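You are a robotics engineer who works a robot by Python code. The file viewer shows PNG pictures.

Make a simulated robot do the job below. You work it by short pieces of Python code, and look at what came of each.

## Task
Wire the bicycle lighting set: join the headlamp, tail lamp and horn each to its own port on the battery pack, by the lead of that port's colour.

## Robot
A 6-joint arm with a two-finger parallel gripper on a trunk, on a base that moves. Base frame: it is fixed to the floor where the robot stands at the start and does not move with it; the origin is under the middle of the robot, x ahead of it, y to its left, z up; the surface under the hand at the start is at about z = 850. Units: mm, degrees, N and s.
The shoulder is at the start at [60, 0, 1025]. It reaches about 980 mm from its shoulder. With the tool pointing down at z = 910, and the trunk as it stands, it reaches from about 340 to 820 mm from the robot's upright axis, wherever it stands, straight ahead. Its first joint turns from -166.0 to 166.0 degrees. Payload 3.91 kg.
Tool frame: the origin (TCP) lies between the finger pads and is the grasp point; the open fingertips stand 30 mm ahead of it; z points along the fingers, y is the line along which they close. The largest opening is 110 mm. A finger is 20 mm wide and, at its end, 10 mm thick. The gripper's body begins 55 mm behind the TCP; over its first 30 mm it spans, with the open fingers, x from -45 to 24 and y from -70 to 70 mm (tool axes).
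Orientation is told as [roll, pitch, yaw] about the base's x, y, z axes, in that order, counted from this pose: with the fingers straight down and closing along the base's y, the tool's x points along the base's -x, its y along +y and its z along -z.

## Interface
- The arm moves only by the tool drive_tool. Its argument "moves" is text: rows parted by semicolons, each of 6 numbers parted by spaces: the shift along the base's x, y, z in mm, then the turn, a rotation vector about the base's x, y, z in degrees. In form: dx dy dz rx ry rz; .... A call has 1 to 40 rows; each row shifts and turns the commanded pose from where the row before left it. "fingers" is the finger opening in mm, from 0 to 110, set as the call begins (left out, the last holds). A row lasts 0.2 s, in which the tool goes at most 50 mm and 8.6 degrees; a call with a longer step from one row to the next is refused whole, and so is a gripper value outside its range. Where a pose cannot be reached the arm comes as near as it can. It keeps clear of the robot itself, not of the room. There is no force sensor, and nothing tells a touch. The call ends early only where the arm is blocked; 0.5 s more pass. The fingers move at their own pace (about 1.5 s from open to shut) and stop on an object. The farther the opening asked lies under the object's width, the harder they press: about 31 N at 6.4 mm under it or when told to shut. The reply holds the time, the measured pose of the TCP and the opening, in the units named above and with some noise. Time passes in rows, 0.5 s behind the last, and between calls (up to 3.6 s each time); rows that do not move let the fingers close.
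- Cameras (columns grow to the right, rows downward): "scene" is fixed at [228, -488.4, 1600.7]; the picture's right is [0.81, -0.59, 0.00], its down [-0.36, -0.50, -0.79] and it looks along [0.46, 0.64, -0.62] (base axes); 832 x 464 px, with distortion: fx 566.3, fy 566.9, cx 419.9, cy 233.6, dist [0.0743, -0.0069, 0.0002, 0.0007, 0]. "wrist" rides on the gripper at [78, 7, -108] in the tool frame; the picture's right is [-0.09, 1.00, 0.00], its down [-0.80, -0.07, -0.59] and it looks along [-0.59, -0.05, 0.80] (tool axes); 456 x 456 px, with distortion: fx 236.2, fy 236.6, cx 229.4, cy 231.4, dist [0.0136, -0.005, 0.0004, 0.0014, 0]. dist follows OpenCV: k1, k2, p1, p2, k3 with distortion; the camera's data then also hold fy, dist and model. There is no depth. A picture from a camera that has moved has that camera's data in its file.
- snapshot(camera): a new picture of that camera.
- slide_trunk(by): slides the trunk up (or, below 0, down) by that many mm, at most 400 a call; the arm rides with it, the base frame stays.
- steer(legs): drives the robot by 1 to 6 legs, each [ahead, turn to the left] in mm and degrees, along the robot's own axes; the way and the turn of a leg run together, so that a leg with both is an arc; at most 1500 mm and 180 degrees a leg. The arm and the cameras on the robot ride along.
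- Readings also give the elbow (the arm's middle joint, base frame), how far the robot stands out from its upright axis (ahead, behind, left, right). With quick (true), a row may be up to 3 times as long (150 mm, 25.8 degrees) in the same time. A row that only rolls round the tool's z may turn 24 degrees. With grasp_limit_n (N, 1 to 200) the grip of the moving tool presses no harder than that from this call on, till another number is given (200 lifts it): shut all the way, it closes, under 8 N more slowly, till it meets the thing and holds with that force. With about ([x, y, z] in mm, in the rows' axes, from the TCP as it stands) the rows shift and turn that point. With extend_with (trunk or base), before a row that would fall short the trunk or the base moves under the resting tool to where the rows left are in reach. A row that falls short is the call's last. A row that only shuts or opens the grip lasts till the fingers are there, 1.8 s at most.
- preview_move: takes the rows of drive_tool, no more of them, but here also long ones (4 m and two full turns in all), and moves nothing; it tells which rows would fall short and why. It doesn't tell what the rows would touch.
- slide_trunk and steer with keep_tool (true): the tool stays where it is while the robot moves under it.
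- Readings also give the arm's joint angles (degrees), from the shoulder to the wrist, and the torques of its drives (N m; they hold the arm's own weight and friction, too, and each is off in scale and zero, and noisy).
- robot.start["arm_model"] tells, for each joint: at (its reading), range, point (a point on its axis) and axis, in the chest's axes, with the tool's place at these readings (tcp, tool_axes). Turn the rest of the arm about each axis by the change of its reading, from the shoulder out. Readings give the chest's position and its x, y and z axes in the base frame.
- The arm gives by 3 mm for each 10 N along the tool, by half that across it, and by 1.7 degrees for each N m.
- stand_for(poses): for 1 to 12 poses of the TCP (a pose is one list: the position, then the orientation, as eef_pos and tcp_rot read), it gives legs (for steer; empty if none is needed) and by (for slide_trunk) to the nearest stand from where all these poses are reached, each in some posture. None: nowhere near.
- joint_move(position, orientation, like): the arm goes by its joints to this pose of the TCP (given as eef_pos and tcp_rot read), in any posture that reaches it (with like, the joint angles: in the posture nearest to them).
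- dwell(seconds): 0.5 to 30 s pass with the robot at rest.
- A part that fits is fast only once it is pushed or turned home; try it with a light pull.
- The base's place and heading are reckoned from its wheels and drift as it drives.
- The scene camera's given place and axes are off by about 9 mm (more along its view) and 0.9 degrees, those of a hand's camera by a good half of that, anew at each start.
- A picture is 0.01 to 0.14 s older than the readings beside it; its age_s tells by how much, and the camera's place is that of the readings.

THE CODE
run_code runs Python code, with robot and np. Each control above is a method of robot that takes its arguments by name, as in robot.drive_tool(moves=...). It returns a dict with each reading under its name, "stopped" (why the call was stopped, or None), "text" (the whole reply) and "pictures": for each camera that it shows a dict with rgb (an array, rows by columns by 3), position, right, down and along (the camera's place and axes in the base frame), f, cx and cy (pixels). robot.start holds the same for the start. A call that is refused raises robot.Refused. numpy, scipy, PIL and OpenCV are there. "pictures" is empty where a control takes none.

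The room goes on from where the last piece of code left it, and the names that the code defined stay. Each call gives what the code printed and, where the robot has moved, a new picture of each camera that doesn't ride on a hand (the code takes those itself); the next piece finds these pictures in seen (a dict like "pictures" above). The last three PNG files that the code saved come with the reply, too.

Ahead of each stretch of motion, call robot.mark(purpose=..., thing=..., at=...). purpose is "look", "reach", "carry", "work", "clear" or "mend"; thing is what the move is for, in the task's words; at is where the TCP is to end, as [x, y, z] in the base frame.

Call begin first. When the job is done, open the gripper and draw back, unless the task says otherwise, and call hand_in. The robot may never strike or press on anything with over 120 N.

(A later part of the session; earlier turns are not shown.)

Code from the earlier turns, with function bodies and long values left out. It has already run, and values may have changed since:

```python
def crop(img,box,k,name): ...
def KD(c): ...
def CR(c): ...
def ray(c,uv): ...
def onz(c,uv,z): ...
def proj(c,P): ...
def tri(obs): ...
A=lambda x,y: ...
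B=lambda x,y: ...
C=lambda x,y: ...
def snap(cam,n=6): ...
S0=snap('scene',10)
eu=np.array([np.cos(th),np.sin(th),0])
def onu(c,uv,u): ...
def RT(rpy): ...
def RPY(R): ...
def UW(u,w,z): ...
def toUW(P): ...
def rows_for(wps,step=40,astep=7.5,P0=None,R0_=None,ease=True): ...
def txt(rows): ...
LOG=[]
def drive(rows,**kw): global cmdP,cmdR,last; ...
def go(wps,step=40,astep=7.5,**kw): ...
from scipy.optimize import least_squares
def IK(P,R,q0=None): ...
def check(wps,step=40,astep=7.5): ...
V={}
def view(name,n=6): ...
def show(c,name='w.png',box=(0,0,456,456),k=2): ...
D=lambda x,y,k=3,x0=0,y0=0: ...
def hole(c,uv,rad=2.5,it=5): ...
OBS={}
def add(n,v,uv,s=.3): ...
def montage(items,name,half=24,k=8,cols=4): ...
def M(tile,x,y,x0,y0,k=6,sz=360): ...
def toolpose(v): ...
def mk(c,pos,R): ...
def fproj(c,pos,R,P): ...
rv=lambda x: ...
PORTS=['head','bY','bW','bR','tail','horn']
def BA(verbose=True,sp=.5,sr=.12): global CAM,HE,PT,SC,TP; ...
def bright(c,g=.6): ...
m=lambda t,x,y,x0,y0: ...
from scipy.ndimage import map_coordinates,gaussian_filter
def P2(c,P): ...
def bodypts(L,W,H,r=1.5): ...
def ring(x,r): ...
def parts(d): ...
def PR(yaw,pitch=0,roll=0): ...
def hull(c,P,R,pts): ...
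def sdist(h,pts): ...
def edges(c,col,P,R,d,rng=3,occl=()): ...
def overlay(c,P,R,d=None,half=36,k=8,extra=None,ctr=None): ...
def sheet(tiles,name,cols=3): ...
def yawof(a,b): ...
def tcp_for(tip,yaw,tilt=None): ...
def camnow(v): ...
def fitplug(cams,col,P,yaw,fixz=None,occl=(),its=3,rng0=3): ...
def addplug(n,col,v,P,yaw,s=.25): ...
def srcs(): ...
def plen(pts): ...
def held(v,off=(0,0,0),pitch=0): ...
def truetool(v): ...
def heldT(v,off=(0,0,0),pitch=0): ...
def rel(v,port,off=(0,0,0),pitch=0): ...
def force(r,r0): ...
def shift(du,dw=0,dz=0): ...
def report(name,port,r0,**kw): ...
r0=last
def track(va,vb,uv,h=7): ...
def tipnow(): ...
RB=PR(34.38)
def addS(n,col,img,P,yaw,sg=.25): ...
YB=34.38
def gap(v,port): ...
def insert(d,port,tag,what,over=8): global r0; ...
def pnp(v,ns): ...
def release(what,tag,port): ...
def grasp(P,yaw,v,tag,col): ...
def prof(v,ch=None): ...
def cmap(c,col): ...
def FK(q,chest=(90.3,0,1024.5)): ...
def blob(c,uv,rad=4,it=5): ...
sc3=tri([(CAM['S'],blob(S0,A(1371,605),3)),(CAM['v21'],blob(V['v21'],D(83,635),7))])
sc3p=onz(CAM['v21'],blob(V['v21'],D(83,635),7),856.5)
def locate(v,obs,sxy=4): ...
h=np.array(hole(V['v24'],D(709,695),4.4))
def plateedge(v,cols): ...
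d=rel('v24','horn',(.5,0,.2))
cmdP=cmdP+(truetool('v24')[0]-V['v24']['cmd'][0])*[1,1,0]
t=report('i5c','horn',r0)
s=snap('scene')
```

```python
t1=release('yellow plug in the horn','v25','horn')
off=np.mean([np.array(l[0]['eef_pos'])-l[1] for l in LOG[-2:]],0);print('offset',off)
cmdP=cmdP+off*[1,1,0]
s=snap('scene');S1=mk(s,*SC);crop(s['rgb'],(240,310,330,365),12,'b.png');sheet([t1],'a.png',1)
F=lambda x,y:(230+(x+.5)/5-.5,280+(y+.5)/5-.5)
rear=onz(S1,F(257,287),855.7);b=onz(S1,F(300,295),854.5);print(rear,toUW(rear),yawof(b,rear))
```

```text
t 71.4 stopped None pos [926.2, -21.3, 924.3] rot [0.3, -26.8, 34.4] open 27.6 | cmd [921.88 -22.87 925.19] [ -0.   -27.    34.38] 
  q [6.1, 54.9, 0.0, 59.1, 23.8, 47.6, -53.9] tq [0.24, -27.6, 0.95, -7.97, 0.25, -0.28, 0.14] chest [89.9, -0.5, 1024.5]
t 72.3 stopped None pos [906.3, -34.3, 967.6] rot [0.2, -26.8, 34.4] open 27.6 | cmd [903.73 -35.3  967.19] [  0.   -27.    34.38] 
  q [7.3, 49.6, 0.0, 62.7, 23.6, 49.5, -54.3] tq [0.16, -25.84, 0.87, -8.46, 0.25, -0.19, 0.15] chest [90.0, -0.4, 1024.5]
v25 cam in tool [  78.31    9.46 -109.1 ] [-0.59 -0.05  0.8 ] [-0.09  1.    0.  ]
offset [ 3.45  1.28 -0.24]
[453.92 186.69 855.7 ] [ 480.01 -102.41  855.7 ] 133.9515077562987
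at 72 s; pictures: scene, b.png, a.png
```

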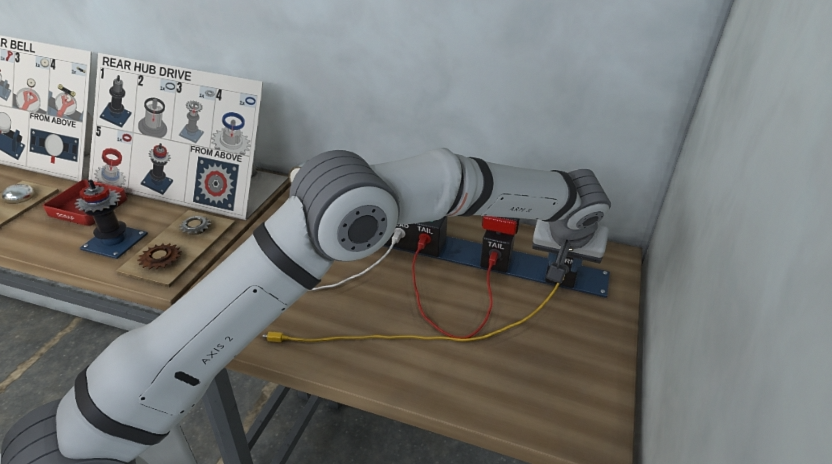

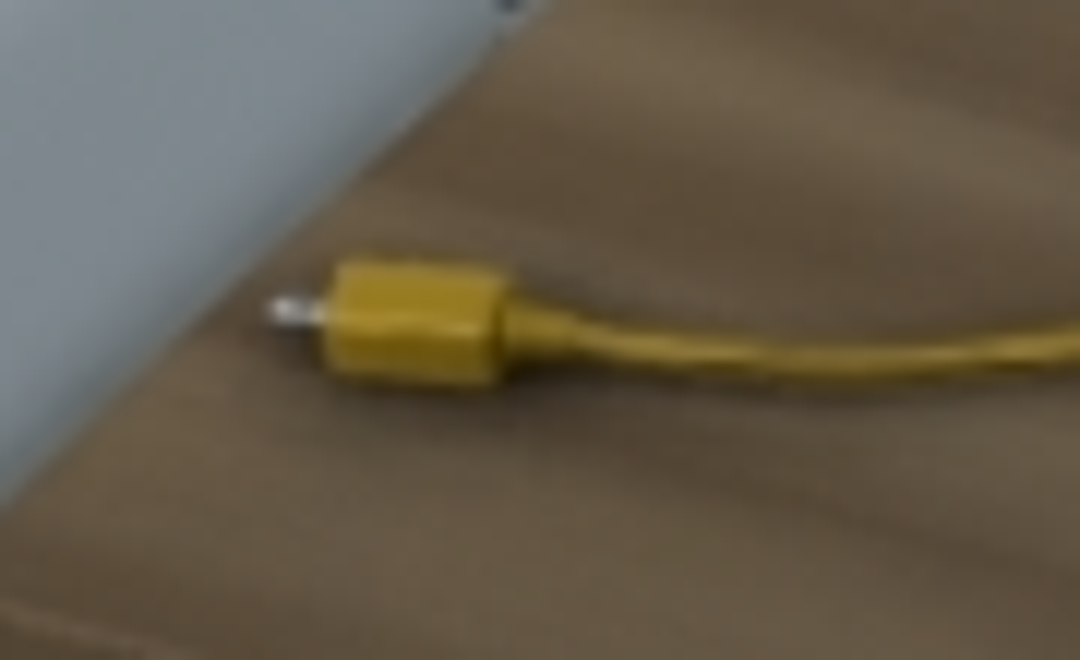

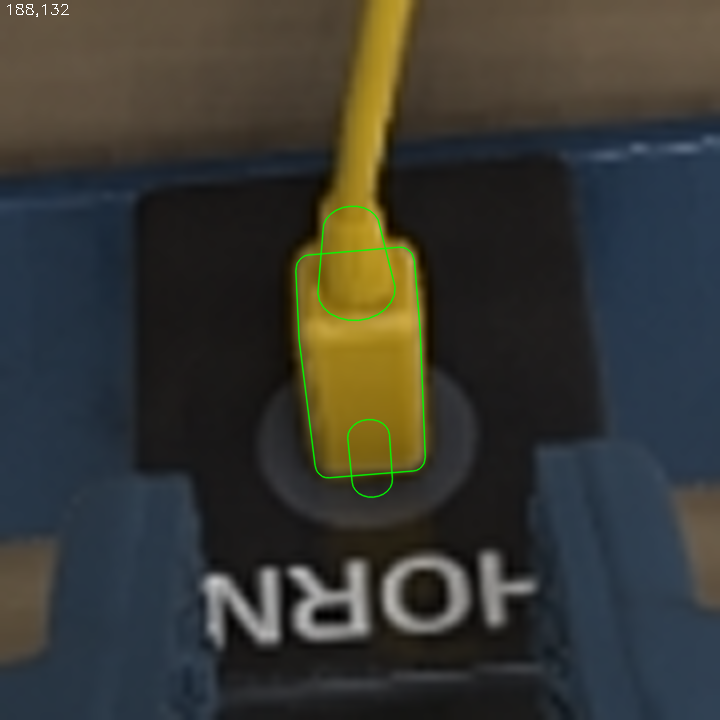

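```python
G=lambda x,y:(240+(x+.5)/12-.5,310+(y+.5)/12-.5)
p=onz(S1,G(418,322),855.7);q=onz(S1,G(275,311),855.7)
YL,E=fitplug([S1],'y',p,yawof(p,q),fixz=855.7,its=4);print(toUW(YL[:3]),yawof(p,q))
yw=(YL[3]+yawof(p,q))/2
wp=[tcp_for(UW(620,-330,965),75),tcp_for(YL[:3]+[0,0,34],yw)]
check(wp,42)
print(robot.preview_move(moves=txt(rows_for(wp+[tcp_for(YL[:3],yw)],42)))['text'])
```

```text
plug [446.19 193.96 855.7  137.43] rms 0.18 n 33
[477.74 -92.04 855.7 ] 137.83028545834395
rows 15 min q6 48.1 max step [3.42 5.52 0.   9.07 3.2  1.34 9.24] end [ -18.06   18.72    0.    128.91   30.65   50.76 -143.04] err 0.0
every row is in reach
at 72 s; pictures: scene
```

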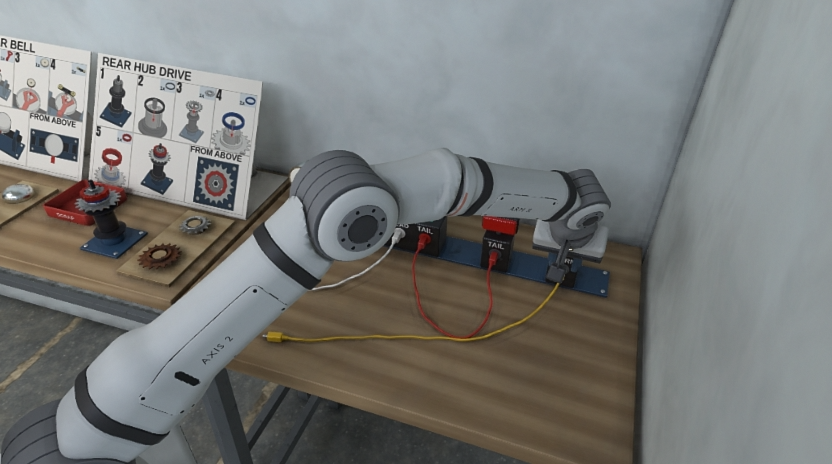

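```python
robot.mark(purpose='reach',thing='yellow lead, second plug',at=list(map(float,tcp_for(YL[:3],yw)[0])))
r=go(wp,step=42)
c=view('v26');cc=camnow('v26')
x,E=fitplug([cc],'y',YL[:3],YL[3],fixz=855.7,rng0=6,its=5)
x2,_=fitplug([cc,S1],'y',x[:3],x[3])
sheet([overlay(cc,x[:3],PR(x[3]),half=45,extra=E[0])],'a.png',1);show(c,k=3,box=(0,0,456,300))
```

```text
t 76.3 stopped None pos [456.1, 185.2, 915.4] rot [0.3, -26.9, 137.2] open 27.6 | cmd [456.25 184.78 916.43] [  0.   -27.   137.63] 
  q [-18.0, 19.0, 0.0, 128.8, 30.5, 50.7, -142.7] tq [0.13, -13.23, 0.97, -5.08, 0.27, 0.4, 0.13] chest [89.9, -0.4, 1024.5]
v26 cam in tool [  76.82    6.98 -107.79] [-0.59 -0.05  0.8 ] [-0.08  1.   -0.  ]
plug [444.56 194.83 855.7  138.85] rms 0.29 n 76
plug [445.46 193.95 856.63 138.92] rms 0.33 n 108
at 76 s; pictures: scene, a.png, w.png
```

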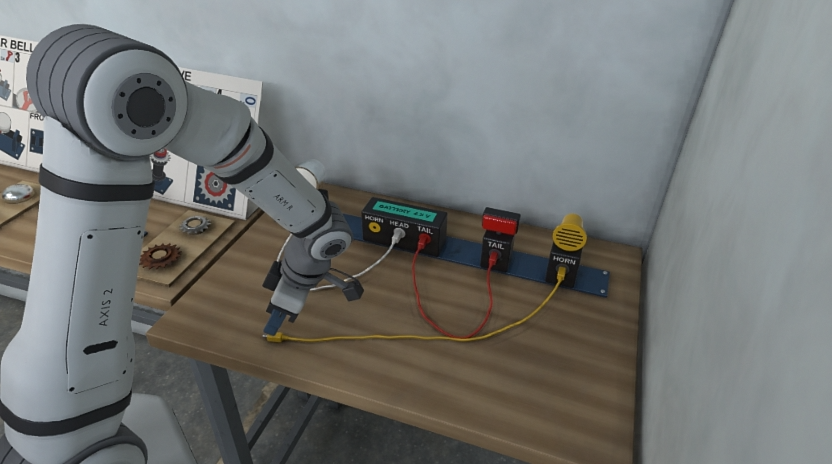

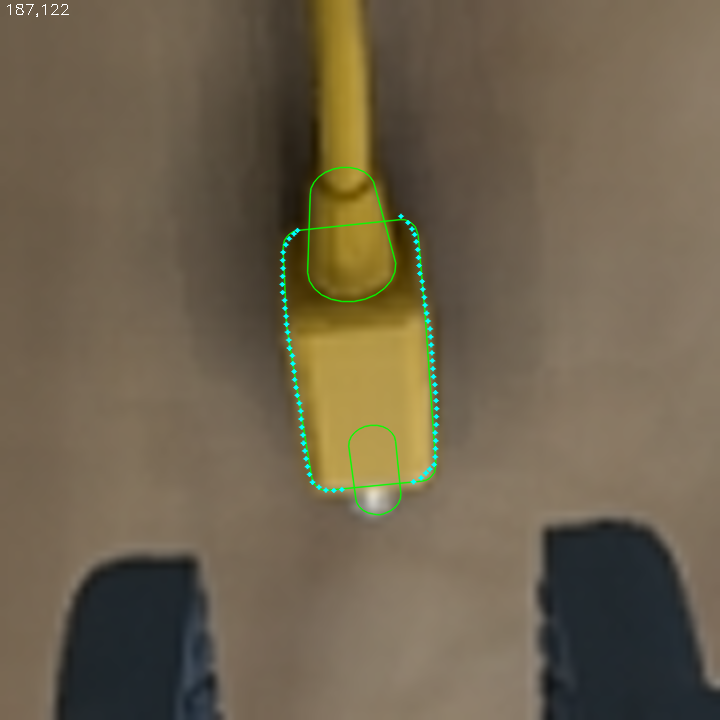

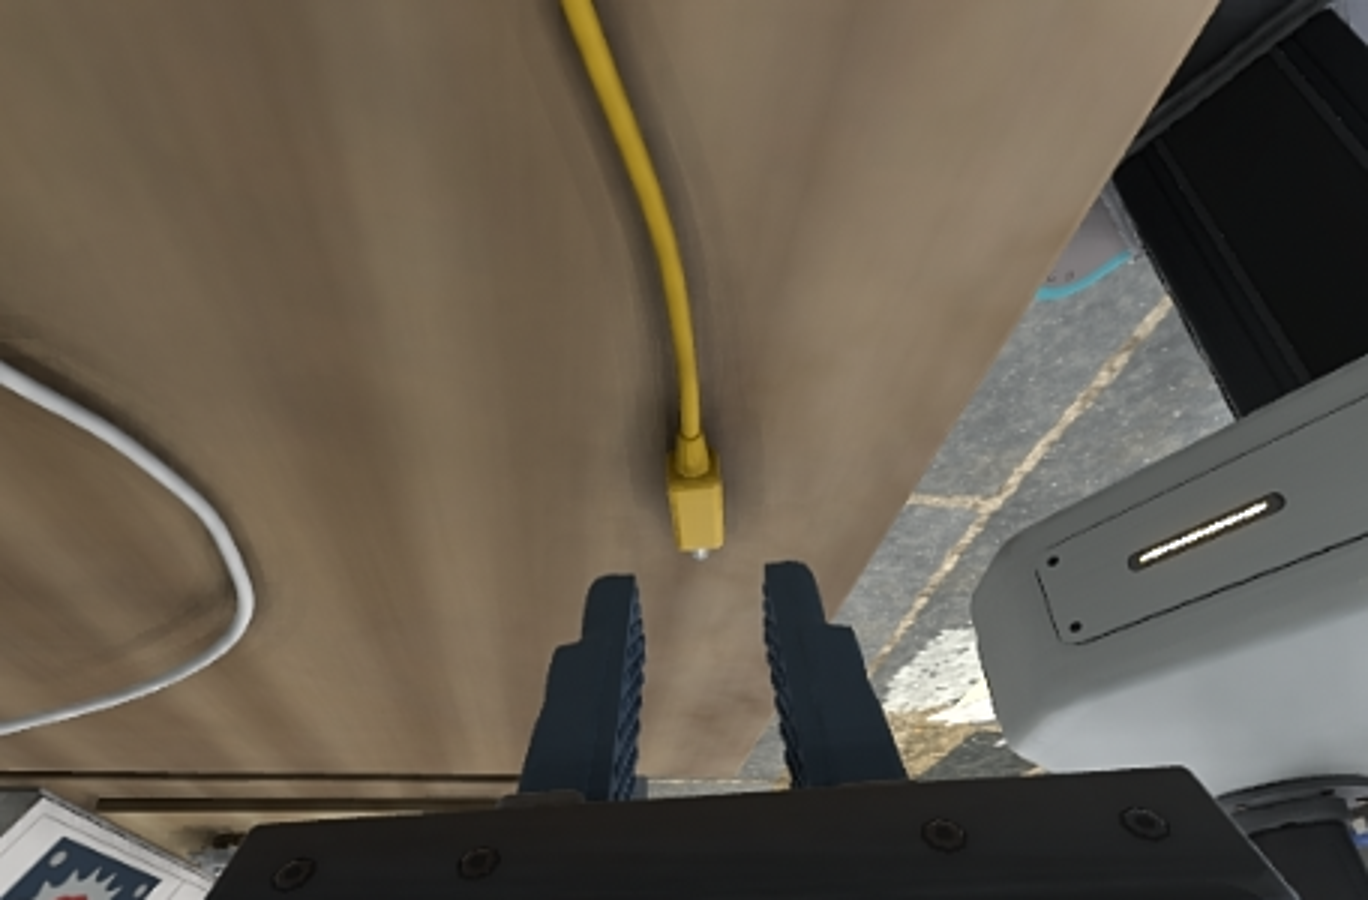

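```python
grasp(np.array([444.9,194.5,855.7]),138.5,'v26','g6','y')
```

```text
t 77.5 stopped None pos [455.7, 185.0, 882.1] rot [0.4, -27.1, 138.3] open 27.6 | cmd [455.18 185.26 882.69] [  0.  -27.  138.5] 
  q [-18.2, 23.3, 0.0, 129.5, 32.5, 46.6, -146.8] tq [0.6, -14.75, 0.89, -3.9, 0.17, 0.44, 0.14] chest [89.7, -0.5, 1024.6]
g6o cam in tool [  74.6     7.51 -108.45] [-0.59 -0.05  0.8 ] [-0.09  1.    0.  ]
plug [445.8  194.24 855.7  138.27] rms 0.21 n 78
plug in hand before closing [-0.37 -0.63  0.04]
t 78.2 stopped None pos [455.8, 184.9, 882.1] rot [0.4, -27.1, 138.3] open 11.6 | cmd [455.18 185.26 882.69] [  0.  -27.  138.5] 
  q [-18.2, 23.3, 0.0, 129.5, 32.5, 46.6, -146.8] tq [0.4, -14.47, 0.92, -4.15, 0.21, 0.42, 0.11] chest [89.8, -0.5, 1024.6]
g6c cam in tool [  74.6     7.51 -108.45] [-0.59 -0.05  0.81] [-0.09  1.    0.  ]
at 78 s; pictures: scene, a.png
```

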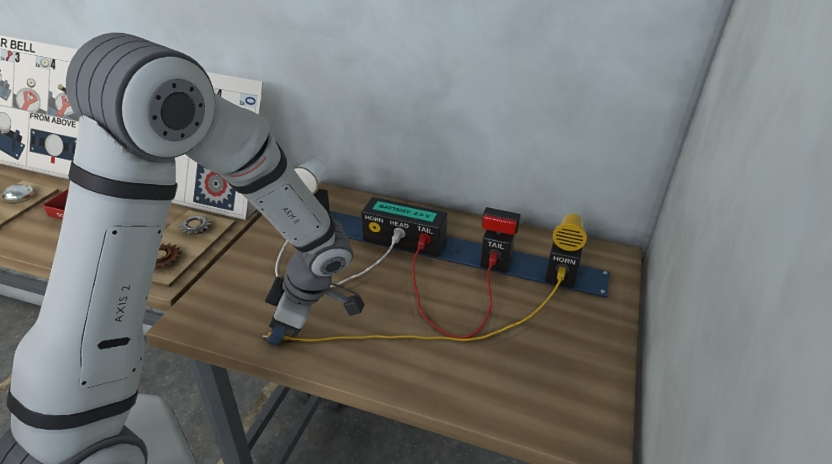

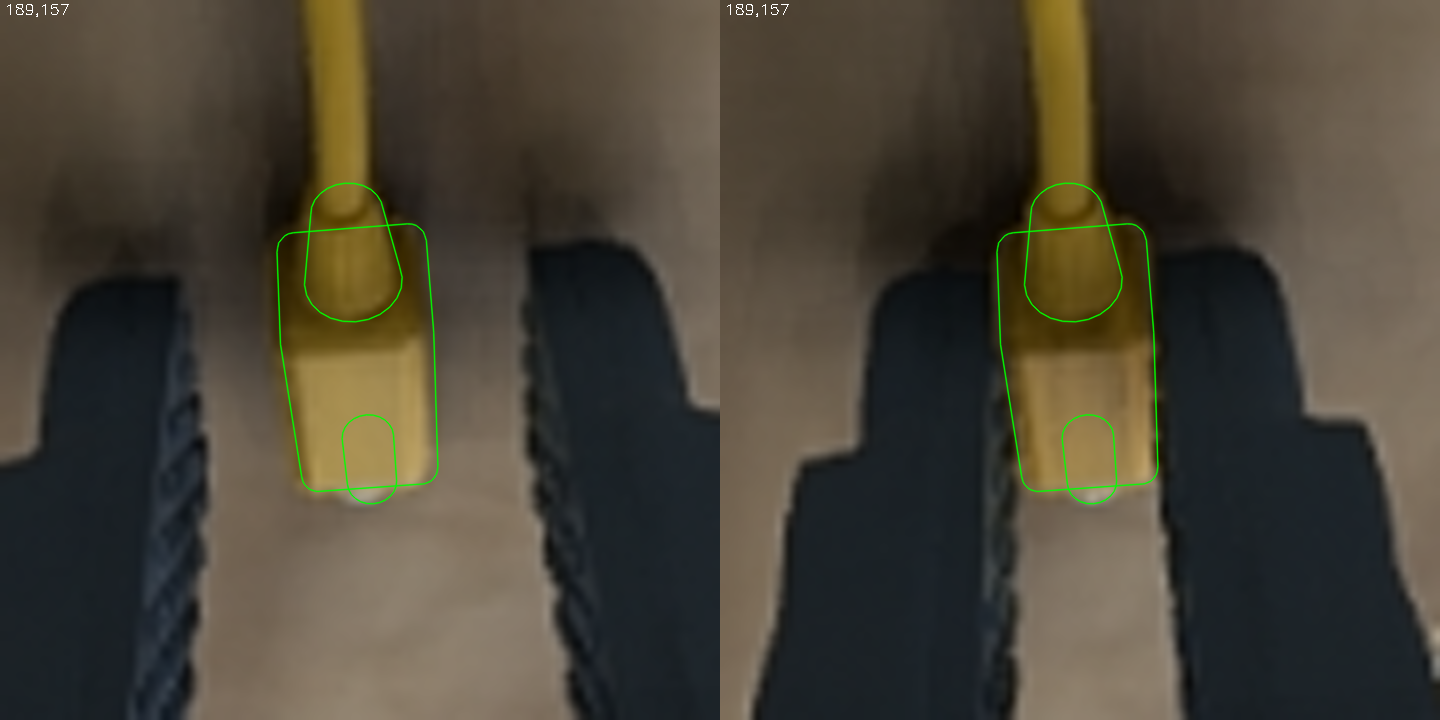

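```python
T=tipnow()
wp=[tcp_for(T+UW(10,-16,40),133),tcp_for(UW(605,-155,975),88),tcp_for(UW(700,-155,935),46),tcp_for(PT['bY']-eu*42,YB)]
check(wp,32)
print(robot.preview_move(moves=txt(rows_for(wp+[tcp_for(PT['bY']-eu*4,YB)],32)))['text'])
```

```text
rows 16 min q6 16.3 max step [ 2.02  3.96  0.    2.36  8.31  4.68 15.76] end [-26.55  29.53  -0.   107.73  12.71  16.34 -19.2 ] err 0.0
every row is in reach
at 78 s; pictures: scene
```

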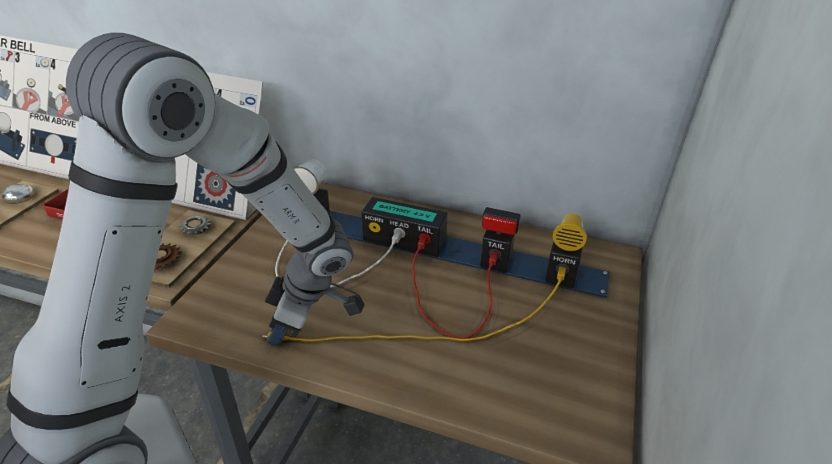

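```python
robot.mark(purpose='carry',thing='yellow lead to the battery HORN port',at=list(map(float,wp[-1][0])))
r=go(wp,step=32)
c=view('v27');cc=camnow('v27');show(c,k=3,box=(0,0,456,300))
sheet([overlay(cc,*held('v27',(-.2,0,0)),extra=[P2(cc,PT['bY'])],half=45,k=10)],'a.png',1)
```

```text
t 81.9 stopped None pos [683.5, 278.6, 925.1] rot [0.1, -26.9, 34.6] open 11.5 | cmd [682.32 279.88 925.4 ] [  0.   -27.    34.38] 
  q [-26.3, 29.6, 0.0, 107.7, 13.9, 16.4, -20.8] tq [0.28, -18.17, 0.9, -6.44, 0.13, -0.53, 0.07] chest [89.8, -0.5, 1024.6]
v27 cam in tool [  78.03    8.9  -109.2 ] [-0.59 -0.05  0.8 ] [-0.09  1.   -0.  ]
at 82 s; pictures: scene, w.png, a.png
```

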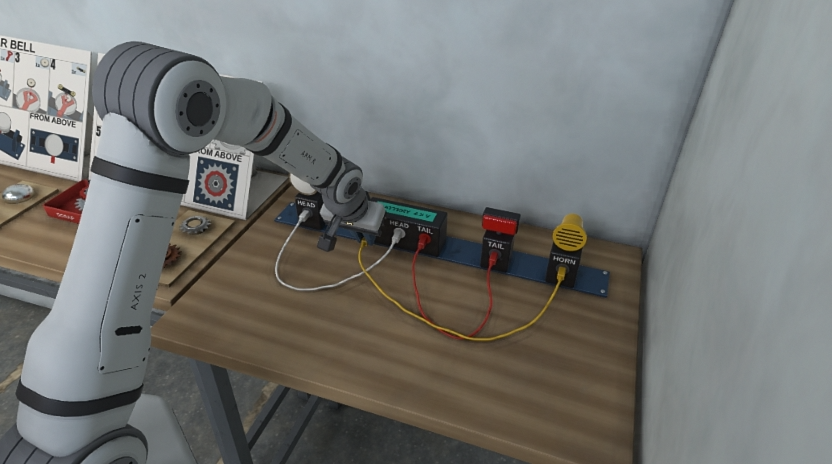

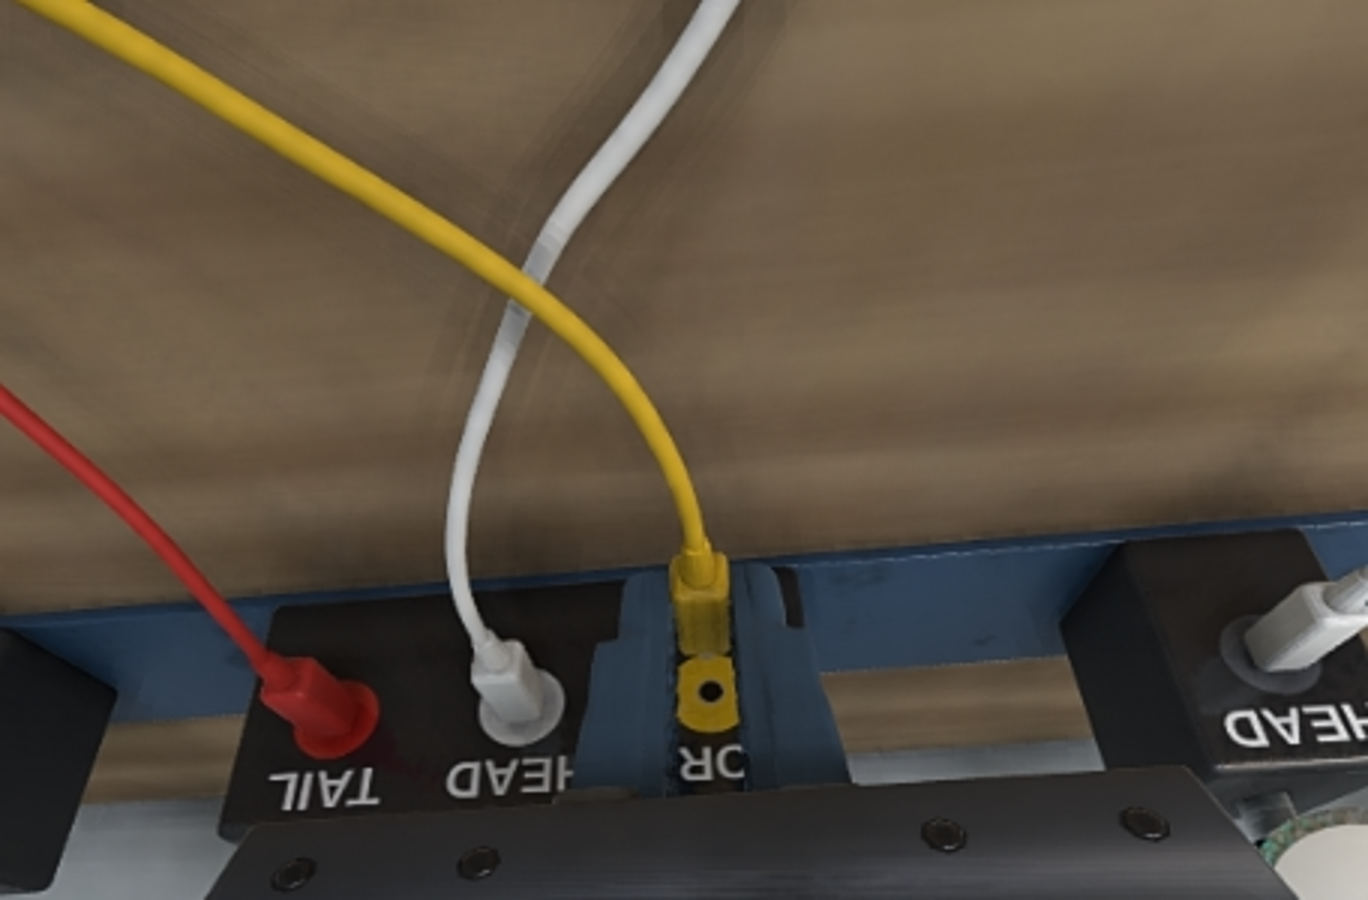

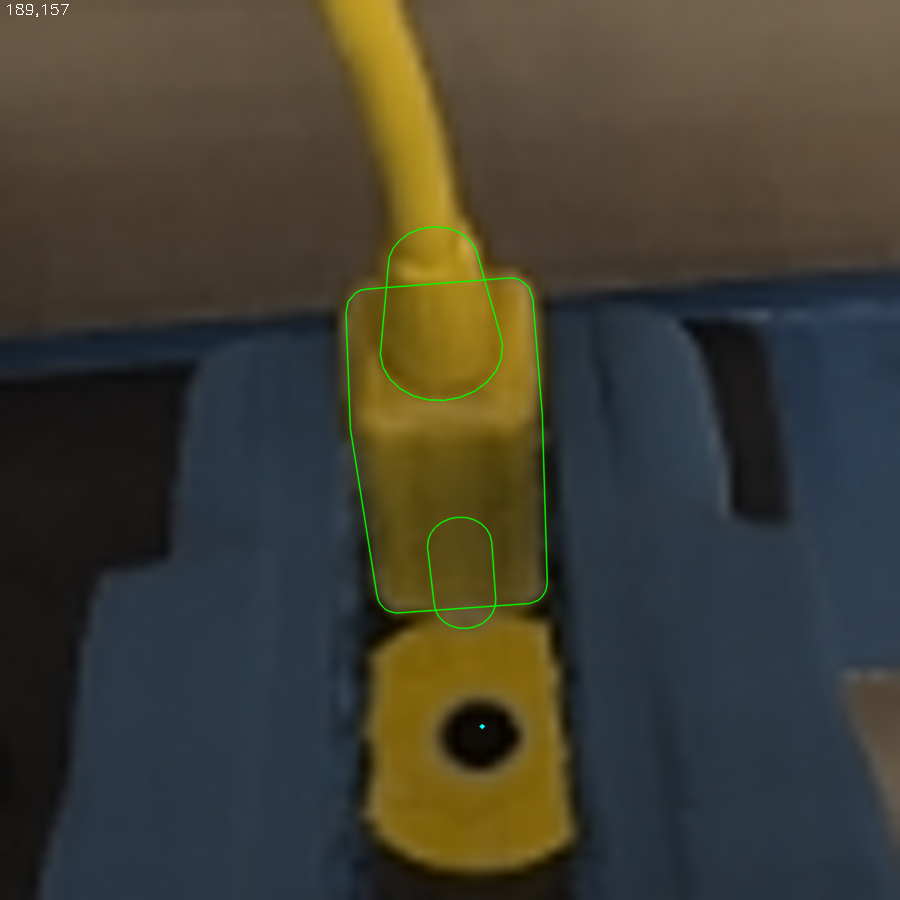

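```python
h=np.array(hole(V['v27'],D(710,692),5))
def locate2(v,port,h,cols,sz=.6):
    c=V[v];P0,Rg=toolpose(v);ep=[]
    for x in cols:
        I=c['img'][150:215,x-1:x+2].mean(1);f=I[:,0]-I[:,2];g=-np.gradient(gaussian_filter(f,.7));j=g.argmax();j=j+.5*(g[j-1]-g[j+1])/(g[j-1]-2*g[j]+g[j+1]);ep.append((x,150+j))
    def f(x):
        R=rv(x[3:])@Rg;P=P0+x[:3];cm=mk(c,P+R@HE[0],R@HE[1]);E=np.array([toUW(onz(cm,p,850)) for p in ep])
        return np.r_[(P2(cm,PT[port])-h)/.15,(E[:,0]-(780.2-E[:,1]*.0017))/.35,x[:2]/3,x[2]/sz,x[3:]/[.07,.07,.2]]
    s=least_squares(f,np.zeros(6),loss='soft_l1');R=rv(s.x[3:])@Rg;P=P0+s.x[:3];print('shift',toUW(s.x[:3]),s.x[3:],'res',s.fun[:-6])
    CAM[v]=mk(c,P+R@HE[0],R@HE[1])
keep=CAM['v18'];locate2('v18','bR',OBS['bR']['v18'][0],[120,160,190,290,330,380]);rel('v18','bR');CAM['v18']=keep;rel('v18','bR')
locate2('v27','bY',h,[60,110,180,280,310,340]);d=rel('v27','bY',(-.2,0,0))
```

```text
shift [0.56 0.14 0.17] [ 0.01  0.   -0.04] res [ 0.01  0.16  0.13  0.06 -0.05  0.21 -0.26  0.07]
port from plug centre (u,w,z) [41.55  0.19  0.65] plug rpy [-0.03 -0.37 34.44] true-cmd [-0.4  -0.24 -0.49]
port from plug centre (u,w,z) [42.13  0.23  0.35] plug rpy [-0.06 -0.4  34.49] true-cmd [-0.99 -0.28 -0.2 ]
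shift [-0.71  0.17 -0.47] [-0.01 -0.    0.09] res [ -0.02  -0.32 -29.42   0.58   0.5    0.03   0.23  -0.65]
port from plug centre (u,w,z) [42.78  0.54  0.62] plug rpy [ 0.1   0.   34.83] true-cmd [-0.58 -0.69 -0.62]
at 82 s; pictures: none, as the robot has not moved
```

```python
d=np.array([43.2,.55,.4])
insert(d,'bY','i6','push yellow plug into the battery HORN port',over=7.6)
for v in('i6a','i6b'):
    if v in V: prof(v,2);prof(v,0)
```

```text
t 83.2 stopped None pos [703.0, 293.6, 926.1] rot [0.0, -26.6, 34.7] open 11.5 | cmd [706.31 296.97 925.8 ] [  0.   -27.    34.38] 
  q [-26.8, 32.6, 0.0, 102.1, 10.9, 19.4, -17.3] tq [-1.54, -18.92, 0.74, -9.31, 0.22, -1.82, 0.12] chest [89.4, -0.1, 1024.7]
i6a cam in tool [  77.15    8.3  -109.65] [-0.59 -0.05  0.8 ] [-0.09  1.   -0.  ]
reading-cmd [-4.63 -0.91  0.3 ] force [ 7.04  1.75 -0.27] cam-cmd [-4.63  0.52  2.1 ] rot [-0.09  0.44  0.3 ]
i6a port-tip by cam [17.04  0.94 -1.01] by reading [17.38  0.21 -0.6 ]
t 84.4 stopped None pos [708.4, 296.9, 926.5] rot [0.1, -25.9, 34.3] open 11.5 | cmd [713.82 302.11 925.8 ] [  0.   -27.    34.38] 
  q [-27.0, 33.3, 0.0, 100.4, 9.3, 20.8, -15.4] tq [-2.67, -21.99, 0.95, -14.18, 0.55, -3.97, 0.04] chest [89.5, -0.0, 1025.1]
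i6b cam in tool [  78.41    9.35 -108.54] [-0.59 -0.05  0.8 ] [-0.09  1.   -0.  ]
reading-cmd [-7.41 -1.24  0.7 ] force [16.09  2.54  2.52] cam-cmd [-7.94  1.42  1.11] rot [-0.48  0.94  0.09]
i6b port-tip by cam [11.55  0.12  0.14] by reading [11.35  0.61 -0.85]
i6a [10 13 18 13  9  6  2  1  1  3  1  1  5 12 11  0  3  7  6  9 24]
i6a [70 71 68 54 52 56 57 58 60 64 64 68 72 73 55 18 17 17 16 19 34]
i6b [ 9  7  7  2  0  0  1  1  1  3 10  7  0  2  4  4  7 14 17 23 28]
i6b [77 73 69 58 52 53 53 54 56 57 57 41 15 15 16 16 17 24 27 32 38]
at 84 s; pictures: scene, a.png
```

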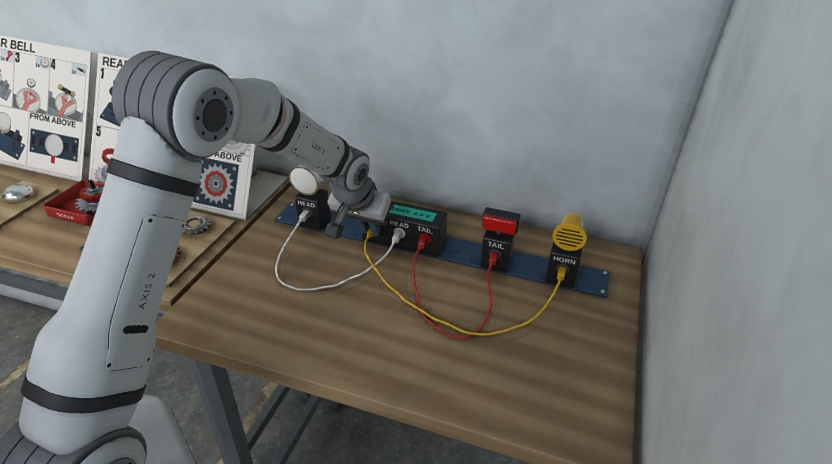

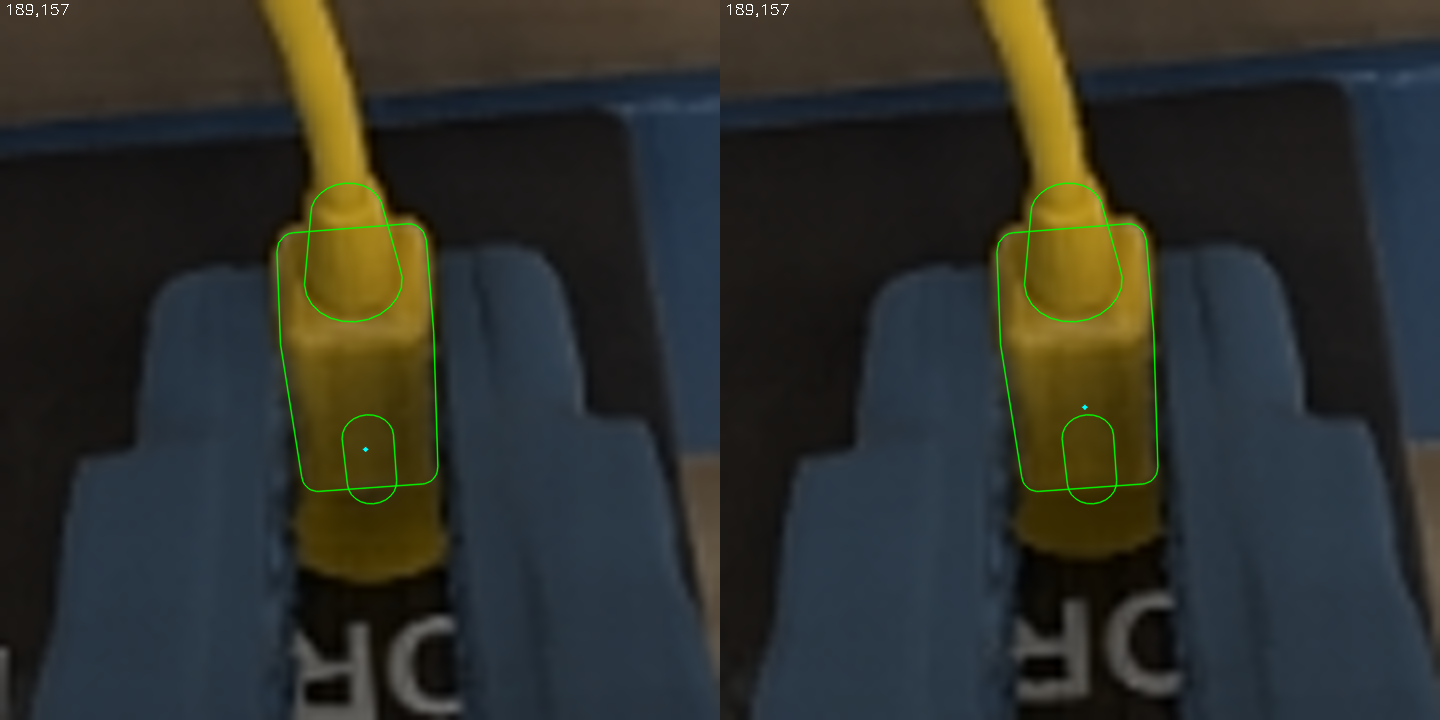

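```python
r=drive(np.array([shift(-4),shift(-3.8),shift(-2.2)]))
t=report('i6c','bY',r0);gap('i6c','bY');prof('i6c',0)
sheet([t],'a.png',1)
```

```text
t 85.1 stopped None pos [707.6, 296.1, 925.2] rot [0.0, -27.1, 34.4] open 11.5 | cmd [705.57 296.46 925.8 ] [  0.   -27.    34.38] 
  q [-26.9, 32.7, 0.0, 101.8, 10.4, 18.8, -16.6] tq [-0.17, -19.75, 0.94, -5.48, 0.03, 0.16, 0.12] chest [90.9, 0.2, 1024.3]
i6c cam in tool [  78.67    9.95 -110.13] [-0.59 -0.05  0.8 ] [-0.09  1.    0.  ]
reading-cmd [ 1.47 -1.45 -0.6 ] force [-4.93  1.04  3.3 ] cam-cmd [-0.1   1.39  0.98] rot [ 0.04 -0.09 -0.03]
i6c port-tip by cam [13.17  0.24 -0.  ] by reading [11.93  0.91  0.18]
i6c [72 71 66 56 50 51 51 52 53 56 57 42 15 15 15 15 15 22 25 30 35]
at 85 s; pictures: scene, a.png
```

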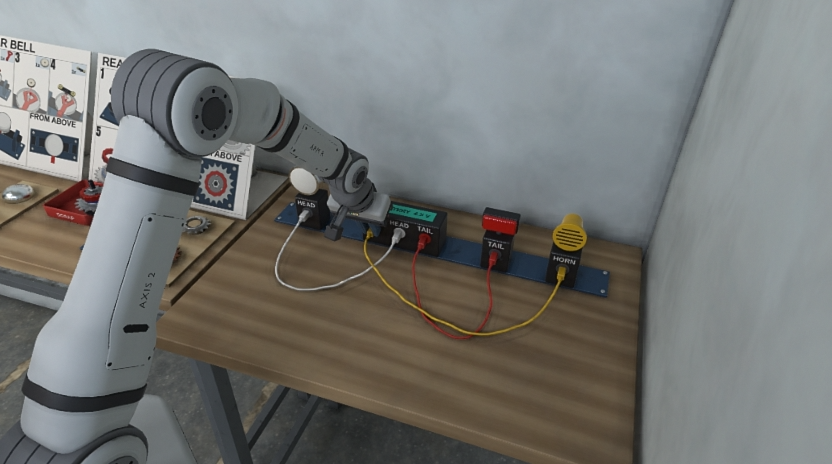

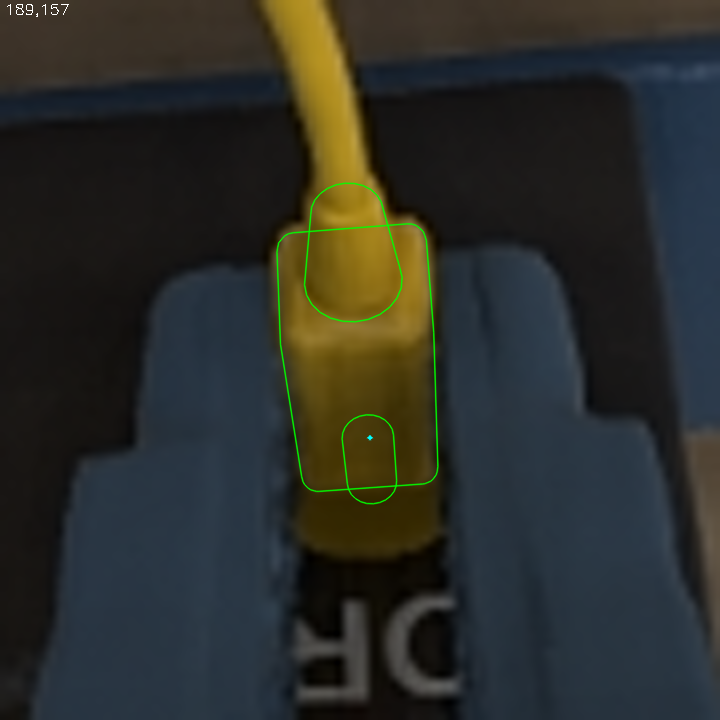

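```python
end=tcp_for(UW(650,-150,1030),YB,20)
robot.mark(purpose='clear',thing='yellow plug in the battery',at=list(map(float,end[0])))
drive(np.zeros((1,6)),fingers=28)
wp=[tcp_for(tipnow()+UW(-22,0,42),YB),end];check(wp,35)
rows=rows_for(wp,35)
r=drive(rows,fingers=40)
c=view('v28');cc=camnow('v28');show(c,k=3,box=(0,60,456,300))
s=snap('scene',10);S1=mk(s,*SC)
sheet([overlay(S1,PT[n]-eu*12.25,RB,half=20,k=11) for n in PORTS],'a.png',3)
crop(s['rgb'],(260,140,640,360),4,'b.png')
```

```text
t 85.9 stopped None pos [706.5, 297.0, 926.2] rot [-0.1, -27.2, 34.6] open 28.0 | cmd [705.57 296.46 925.8 ] [  0.   -27.    34.38] 
  q [-27.0, 32.6, 0.0, 102.1, 10.6, 18.6, -16.8] tq [0.6, -20.21, 0.73, -7.18, 0.16, -0.36, 0.06] chest [90.5, 0.2, 1024.3]
rows 6 min q6 18.6 max step [0.24 4.48 0.   2.12 1.48 5.66 1.32] end [-26.1   11.12   0.   110.04   4.47  39.12 -11.26] err 0.0
t 87.7 stopped None pos [612.0, 237.5, 1057.9] rot [0.1, -19.9, 34.3] open 39.8 | cmd [ 612.6   237.67 1058.19] [  0.   -20.    34.38] 
  q [-26.0, 11.1, 0.0, 110.0, 4.8, 39.3, -11.6] tq [-0.07, -13.59, 0.85, -7.81, -0.01, -0.25, 0.16] chest [90.4, 0.1, 1024.3]
v28 cam in tool [  77.96    8.36 -110.73] [-0.59 -0.05  0.8 ] [-0.09  1.   -0.  ]
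at 88 s; pictures: scene, w.png, a.png, b.png
```

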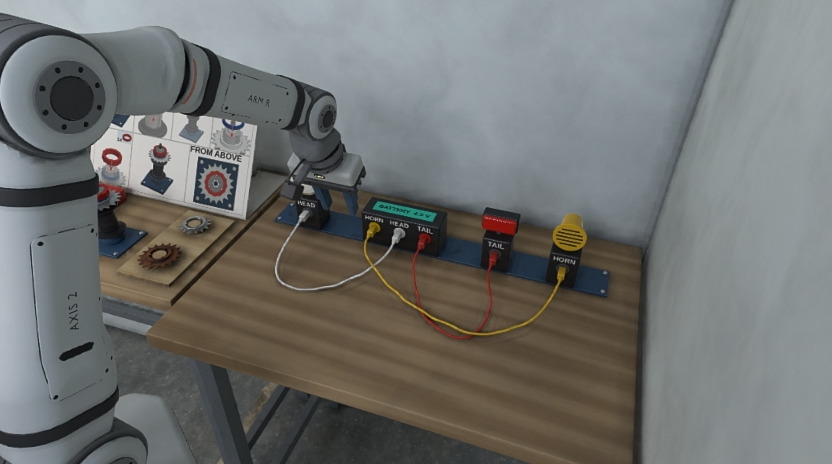

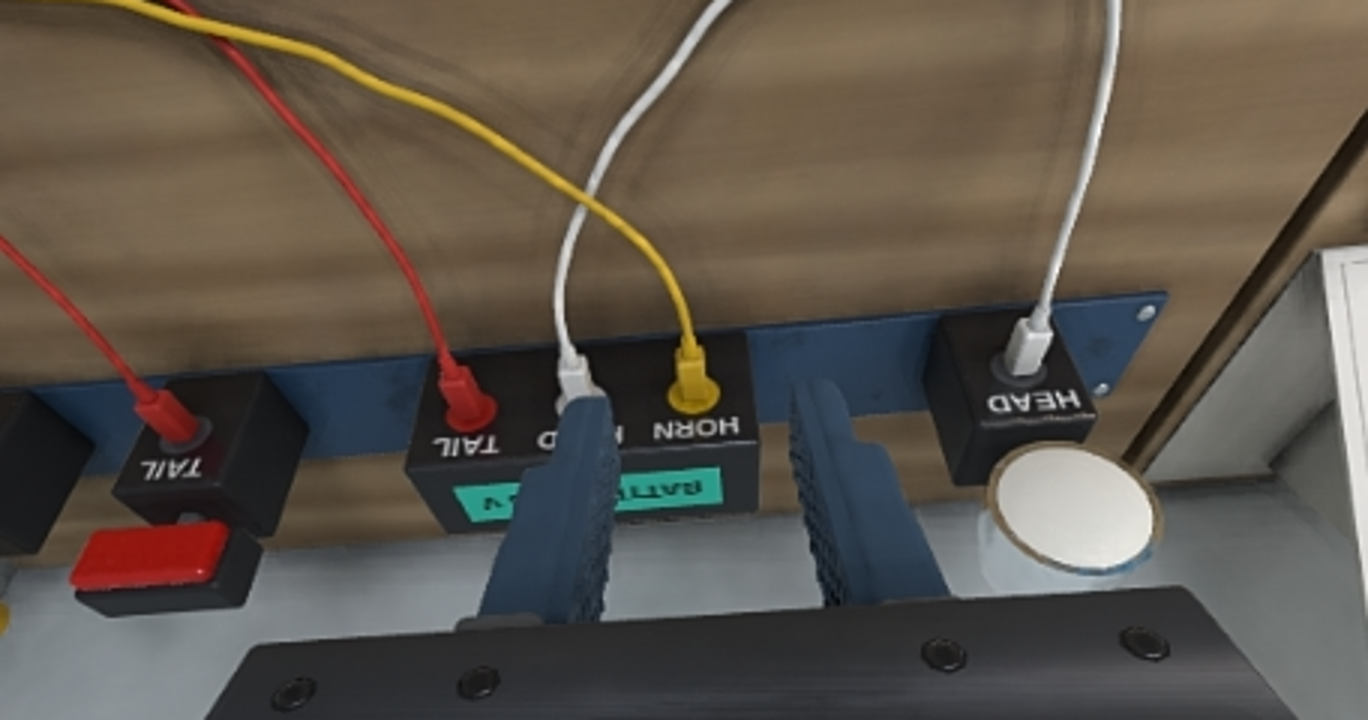

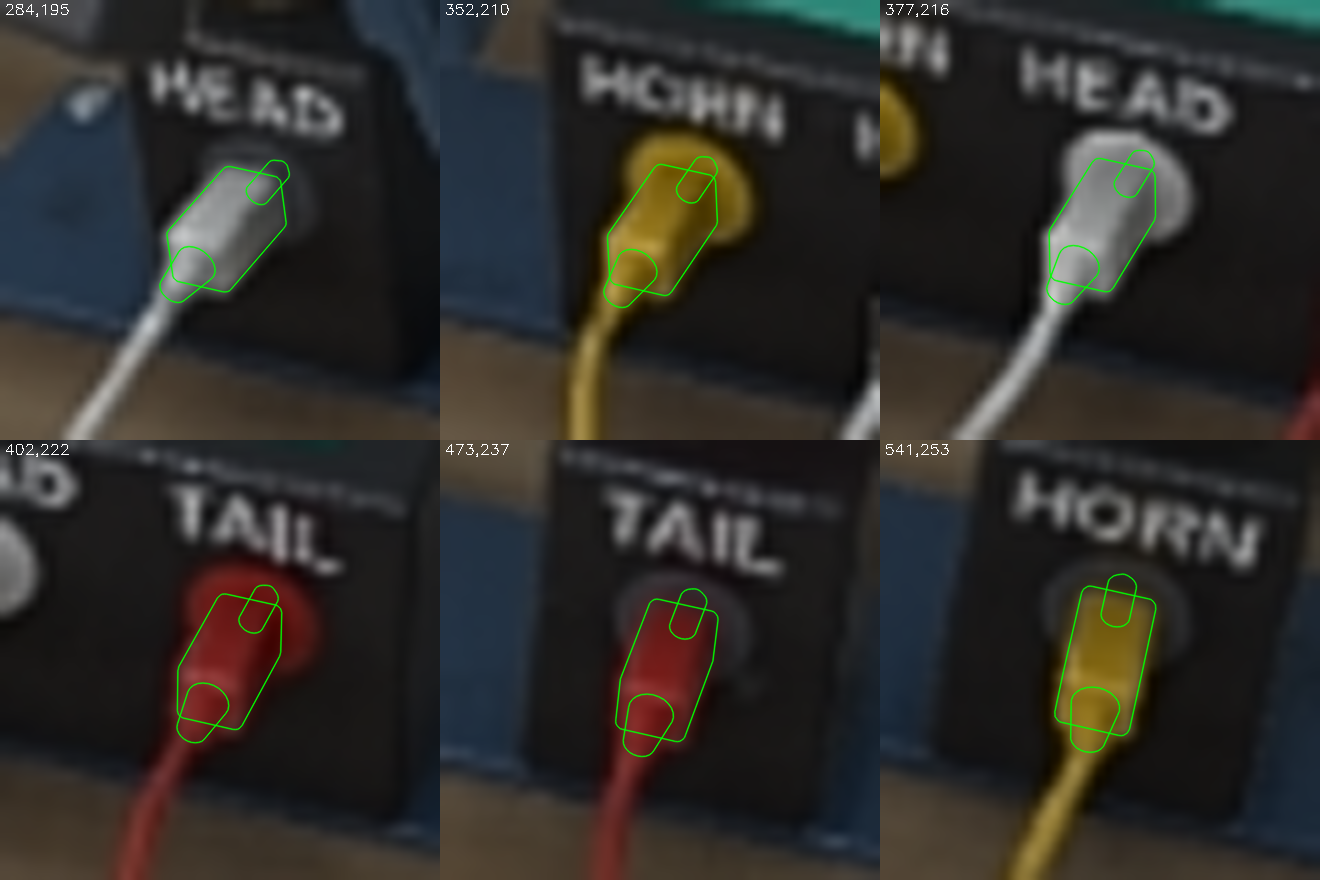

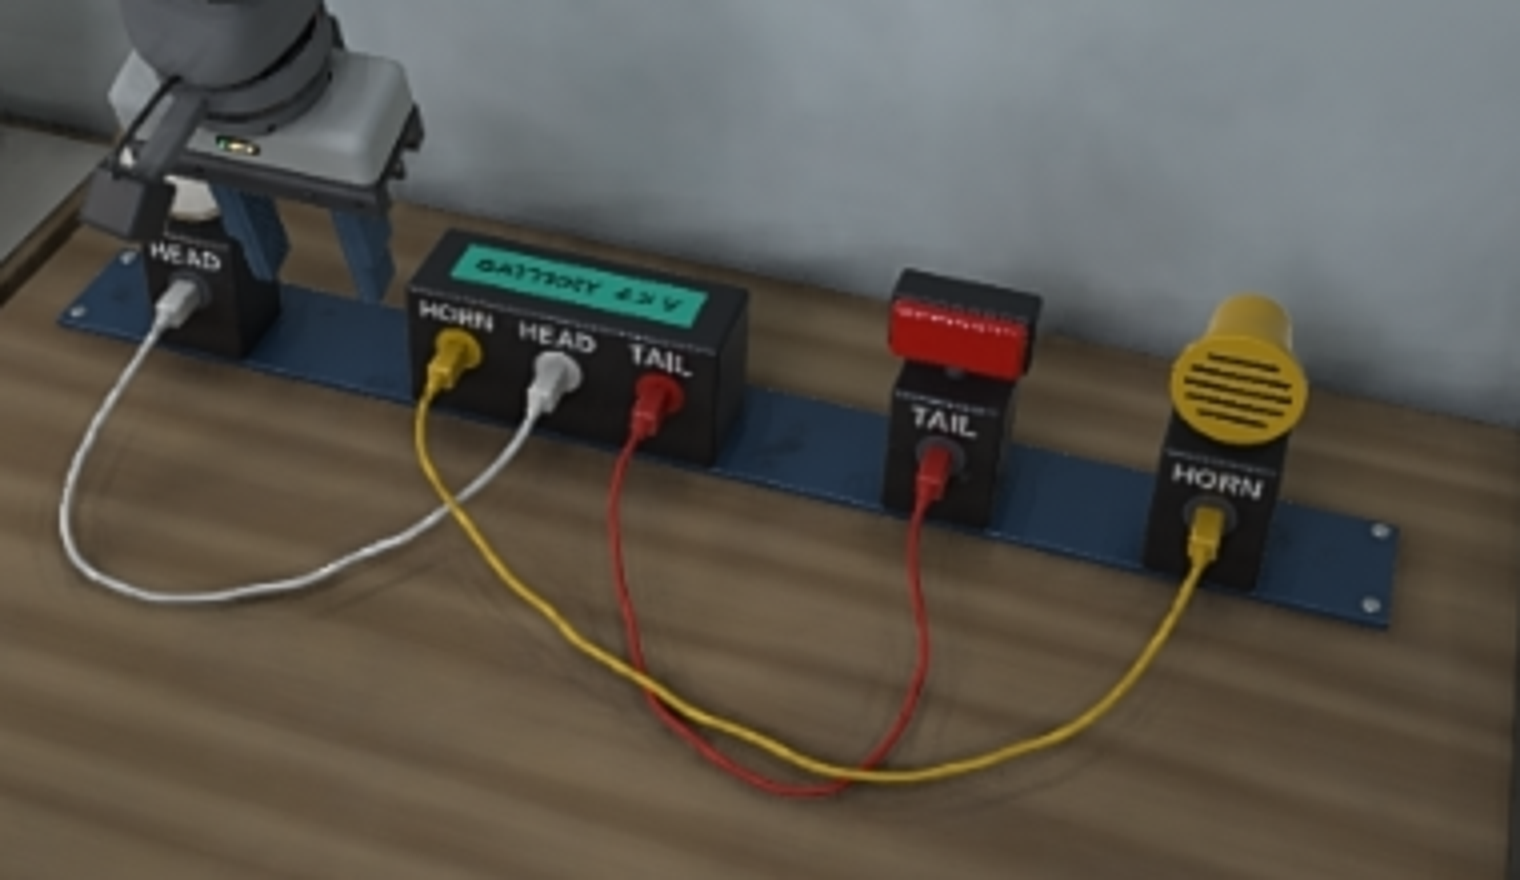

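Request:
hand_in()

```text
Handed in.
```

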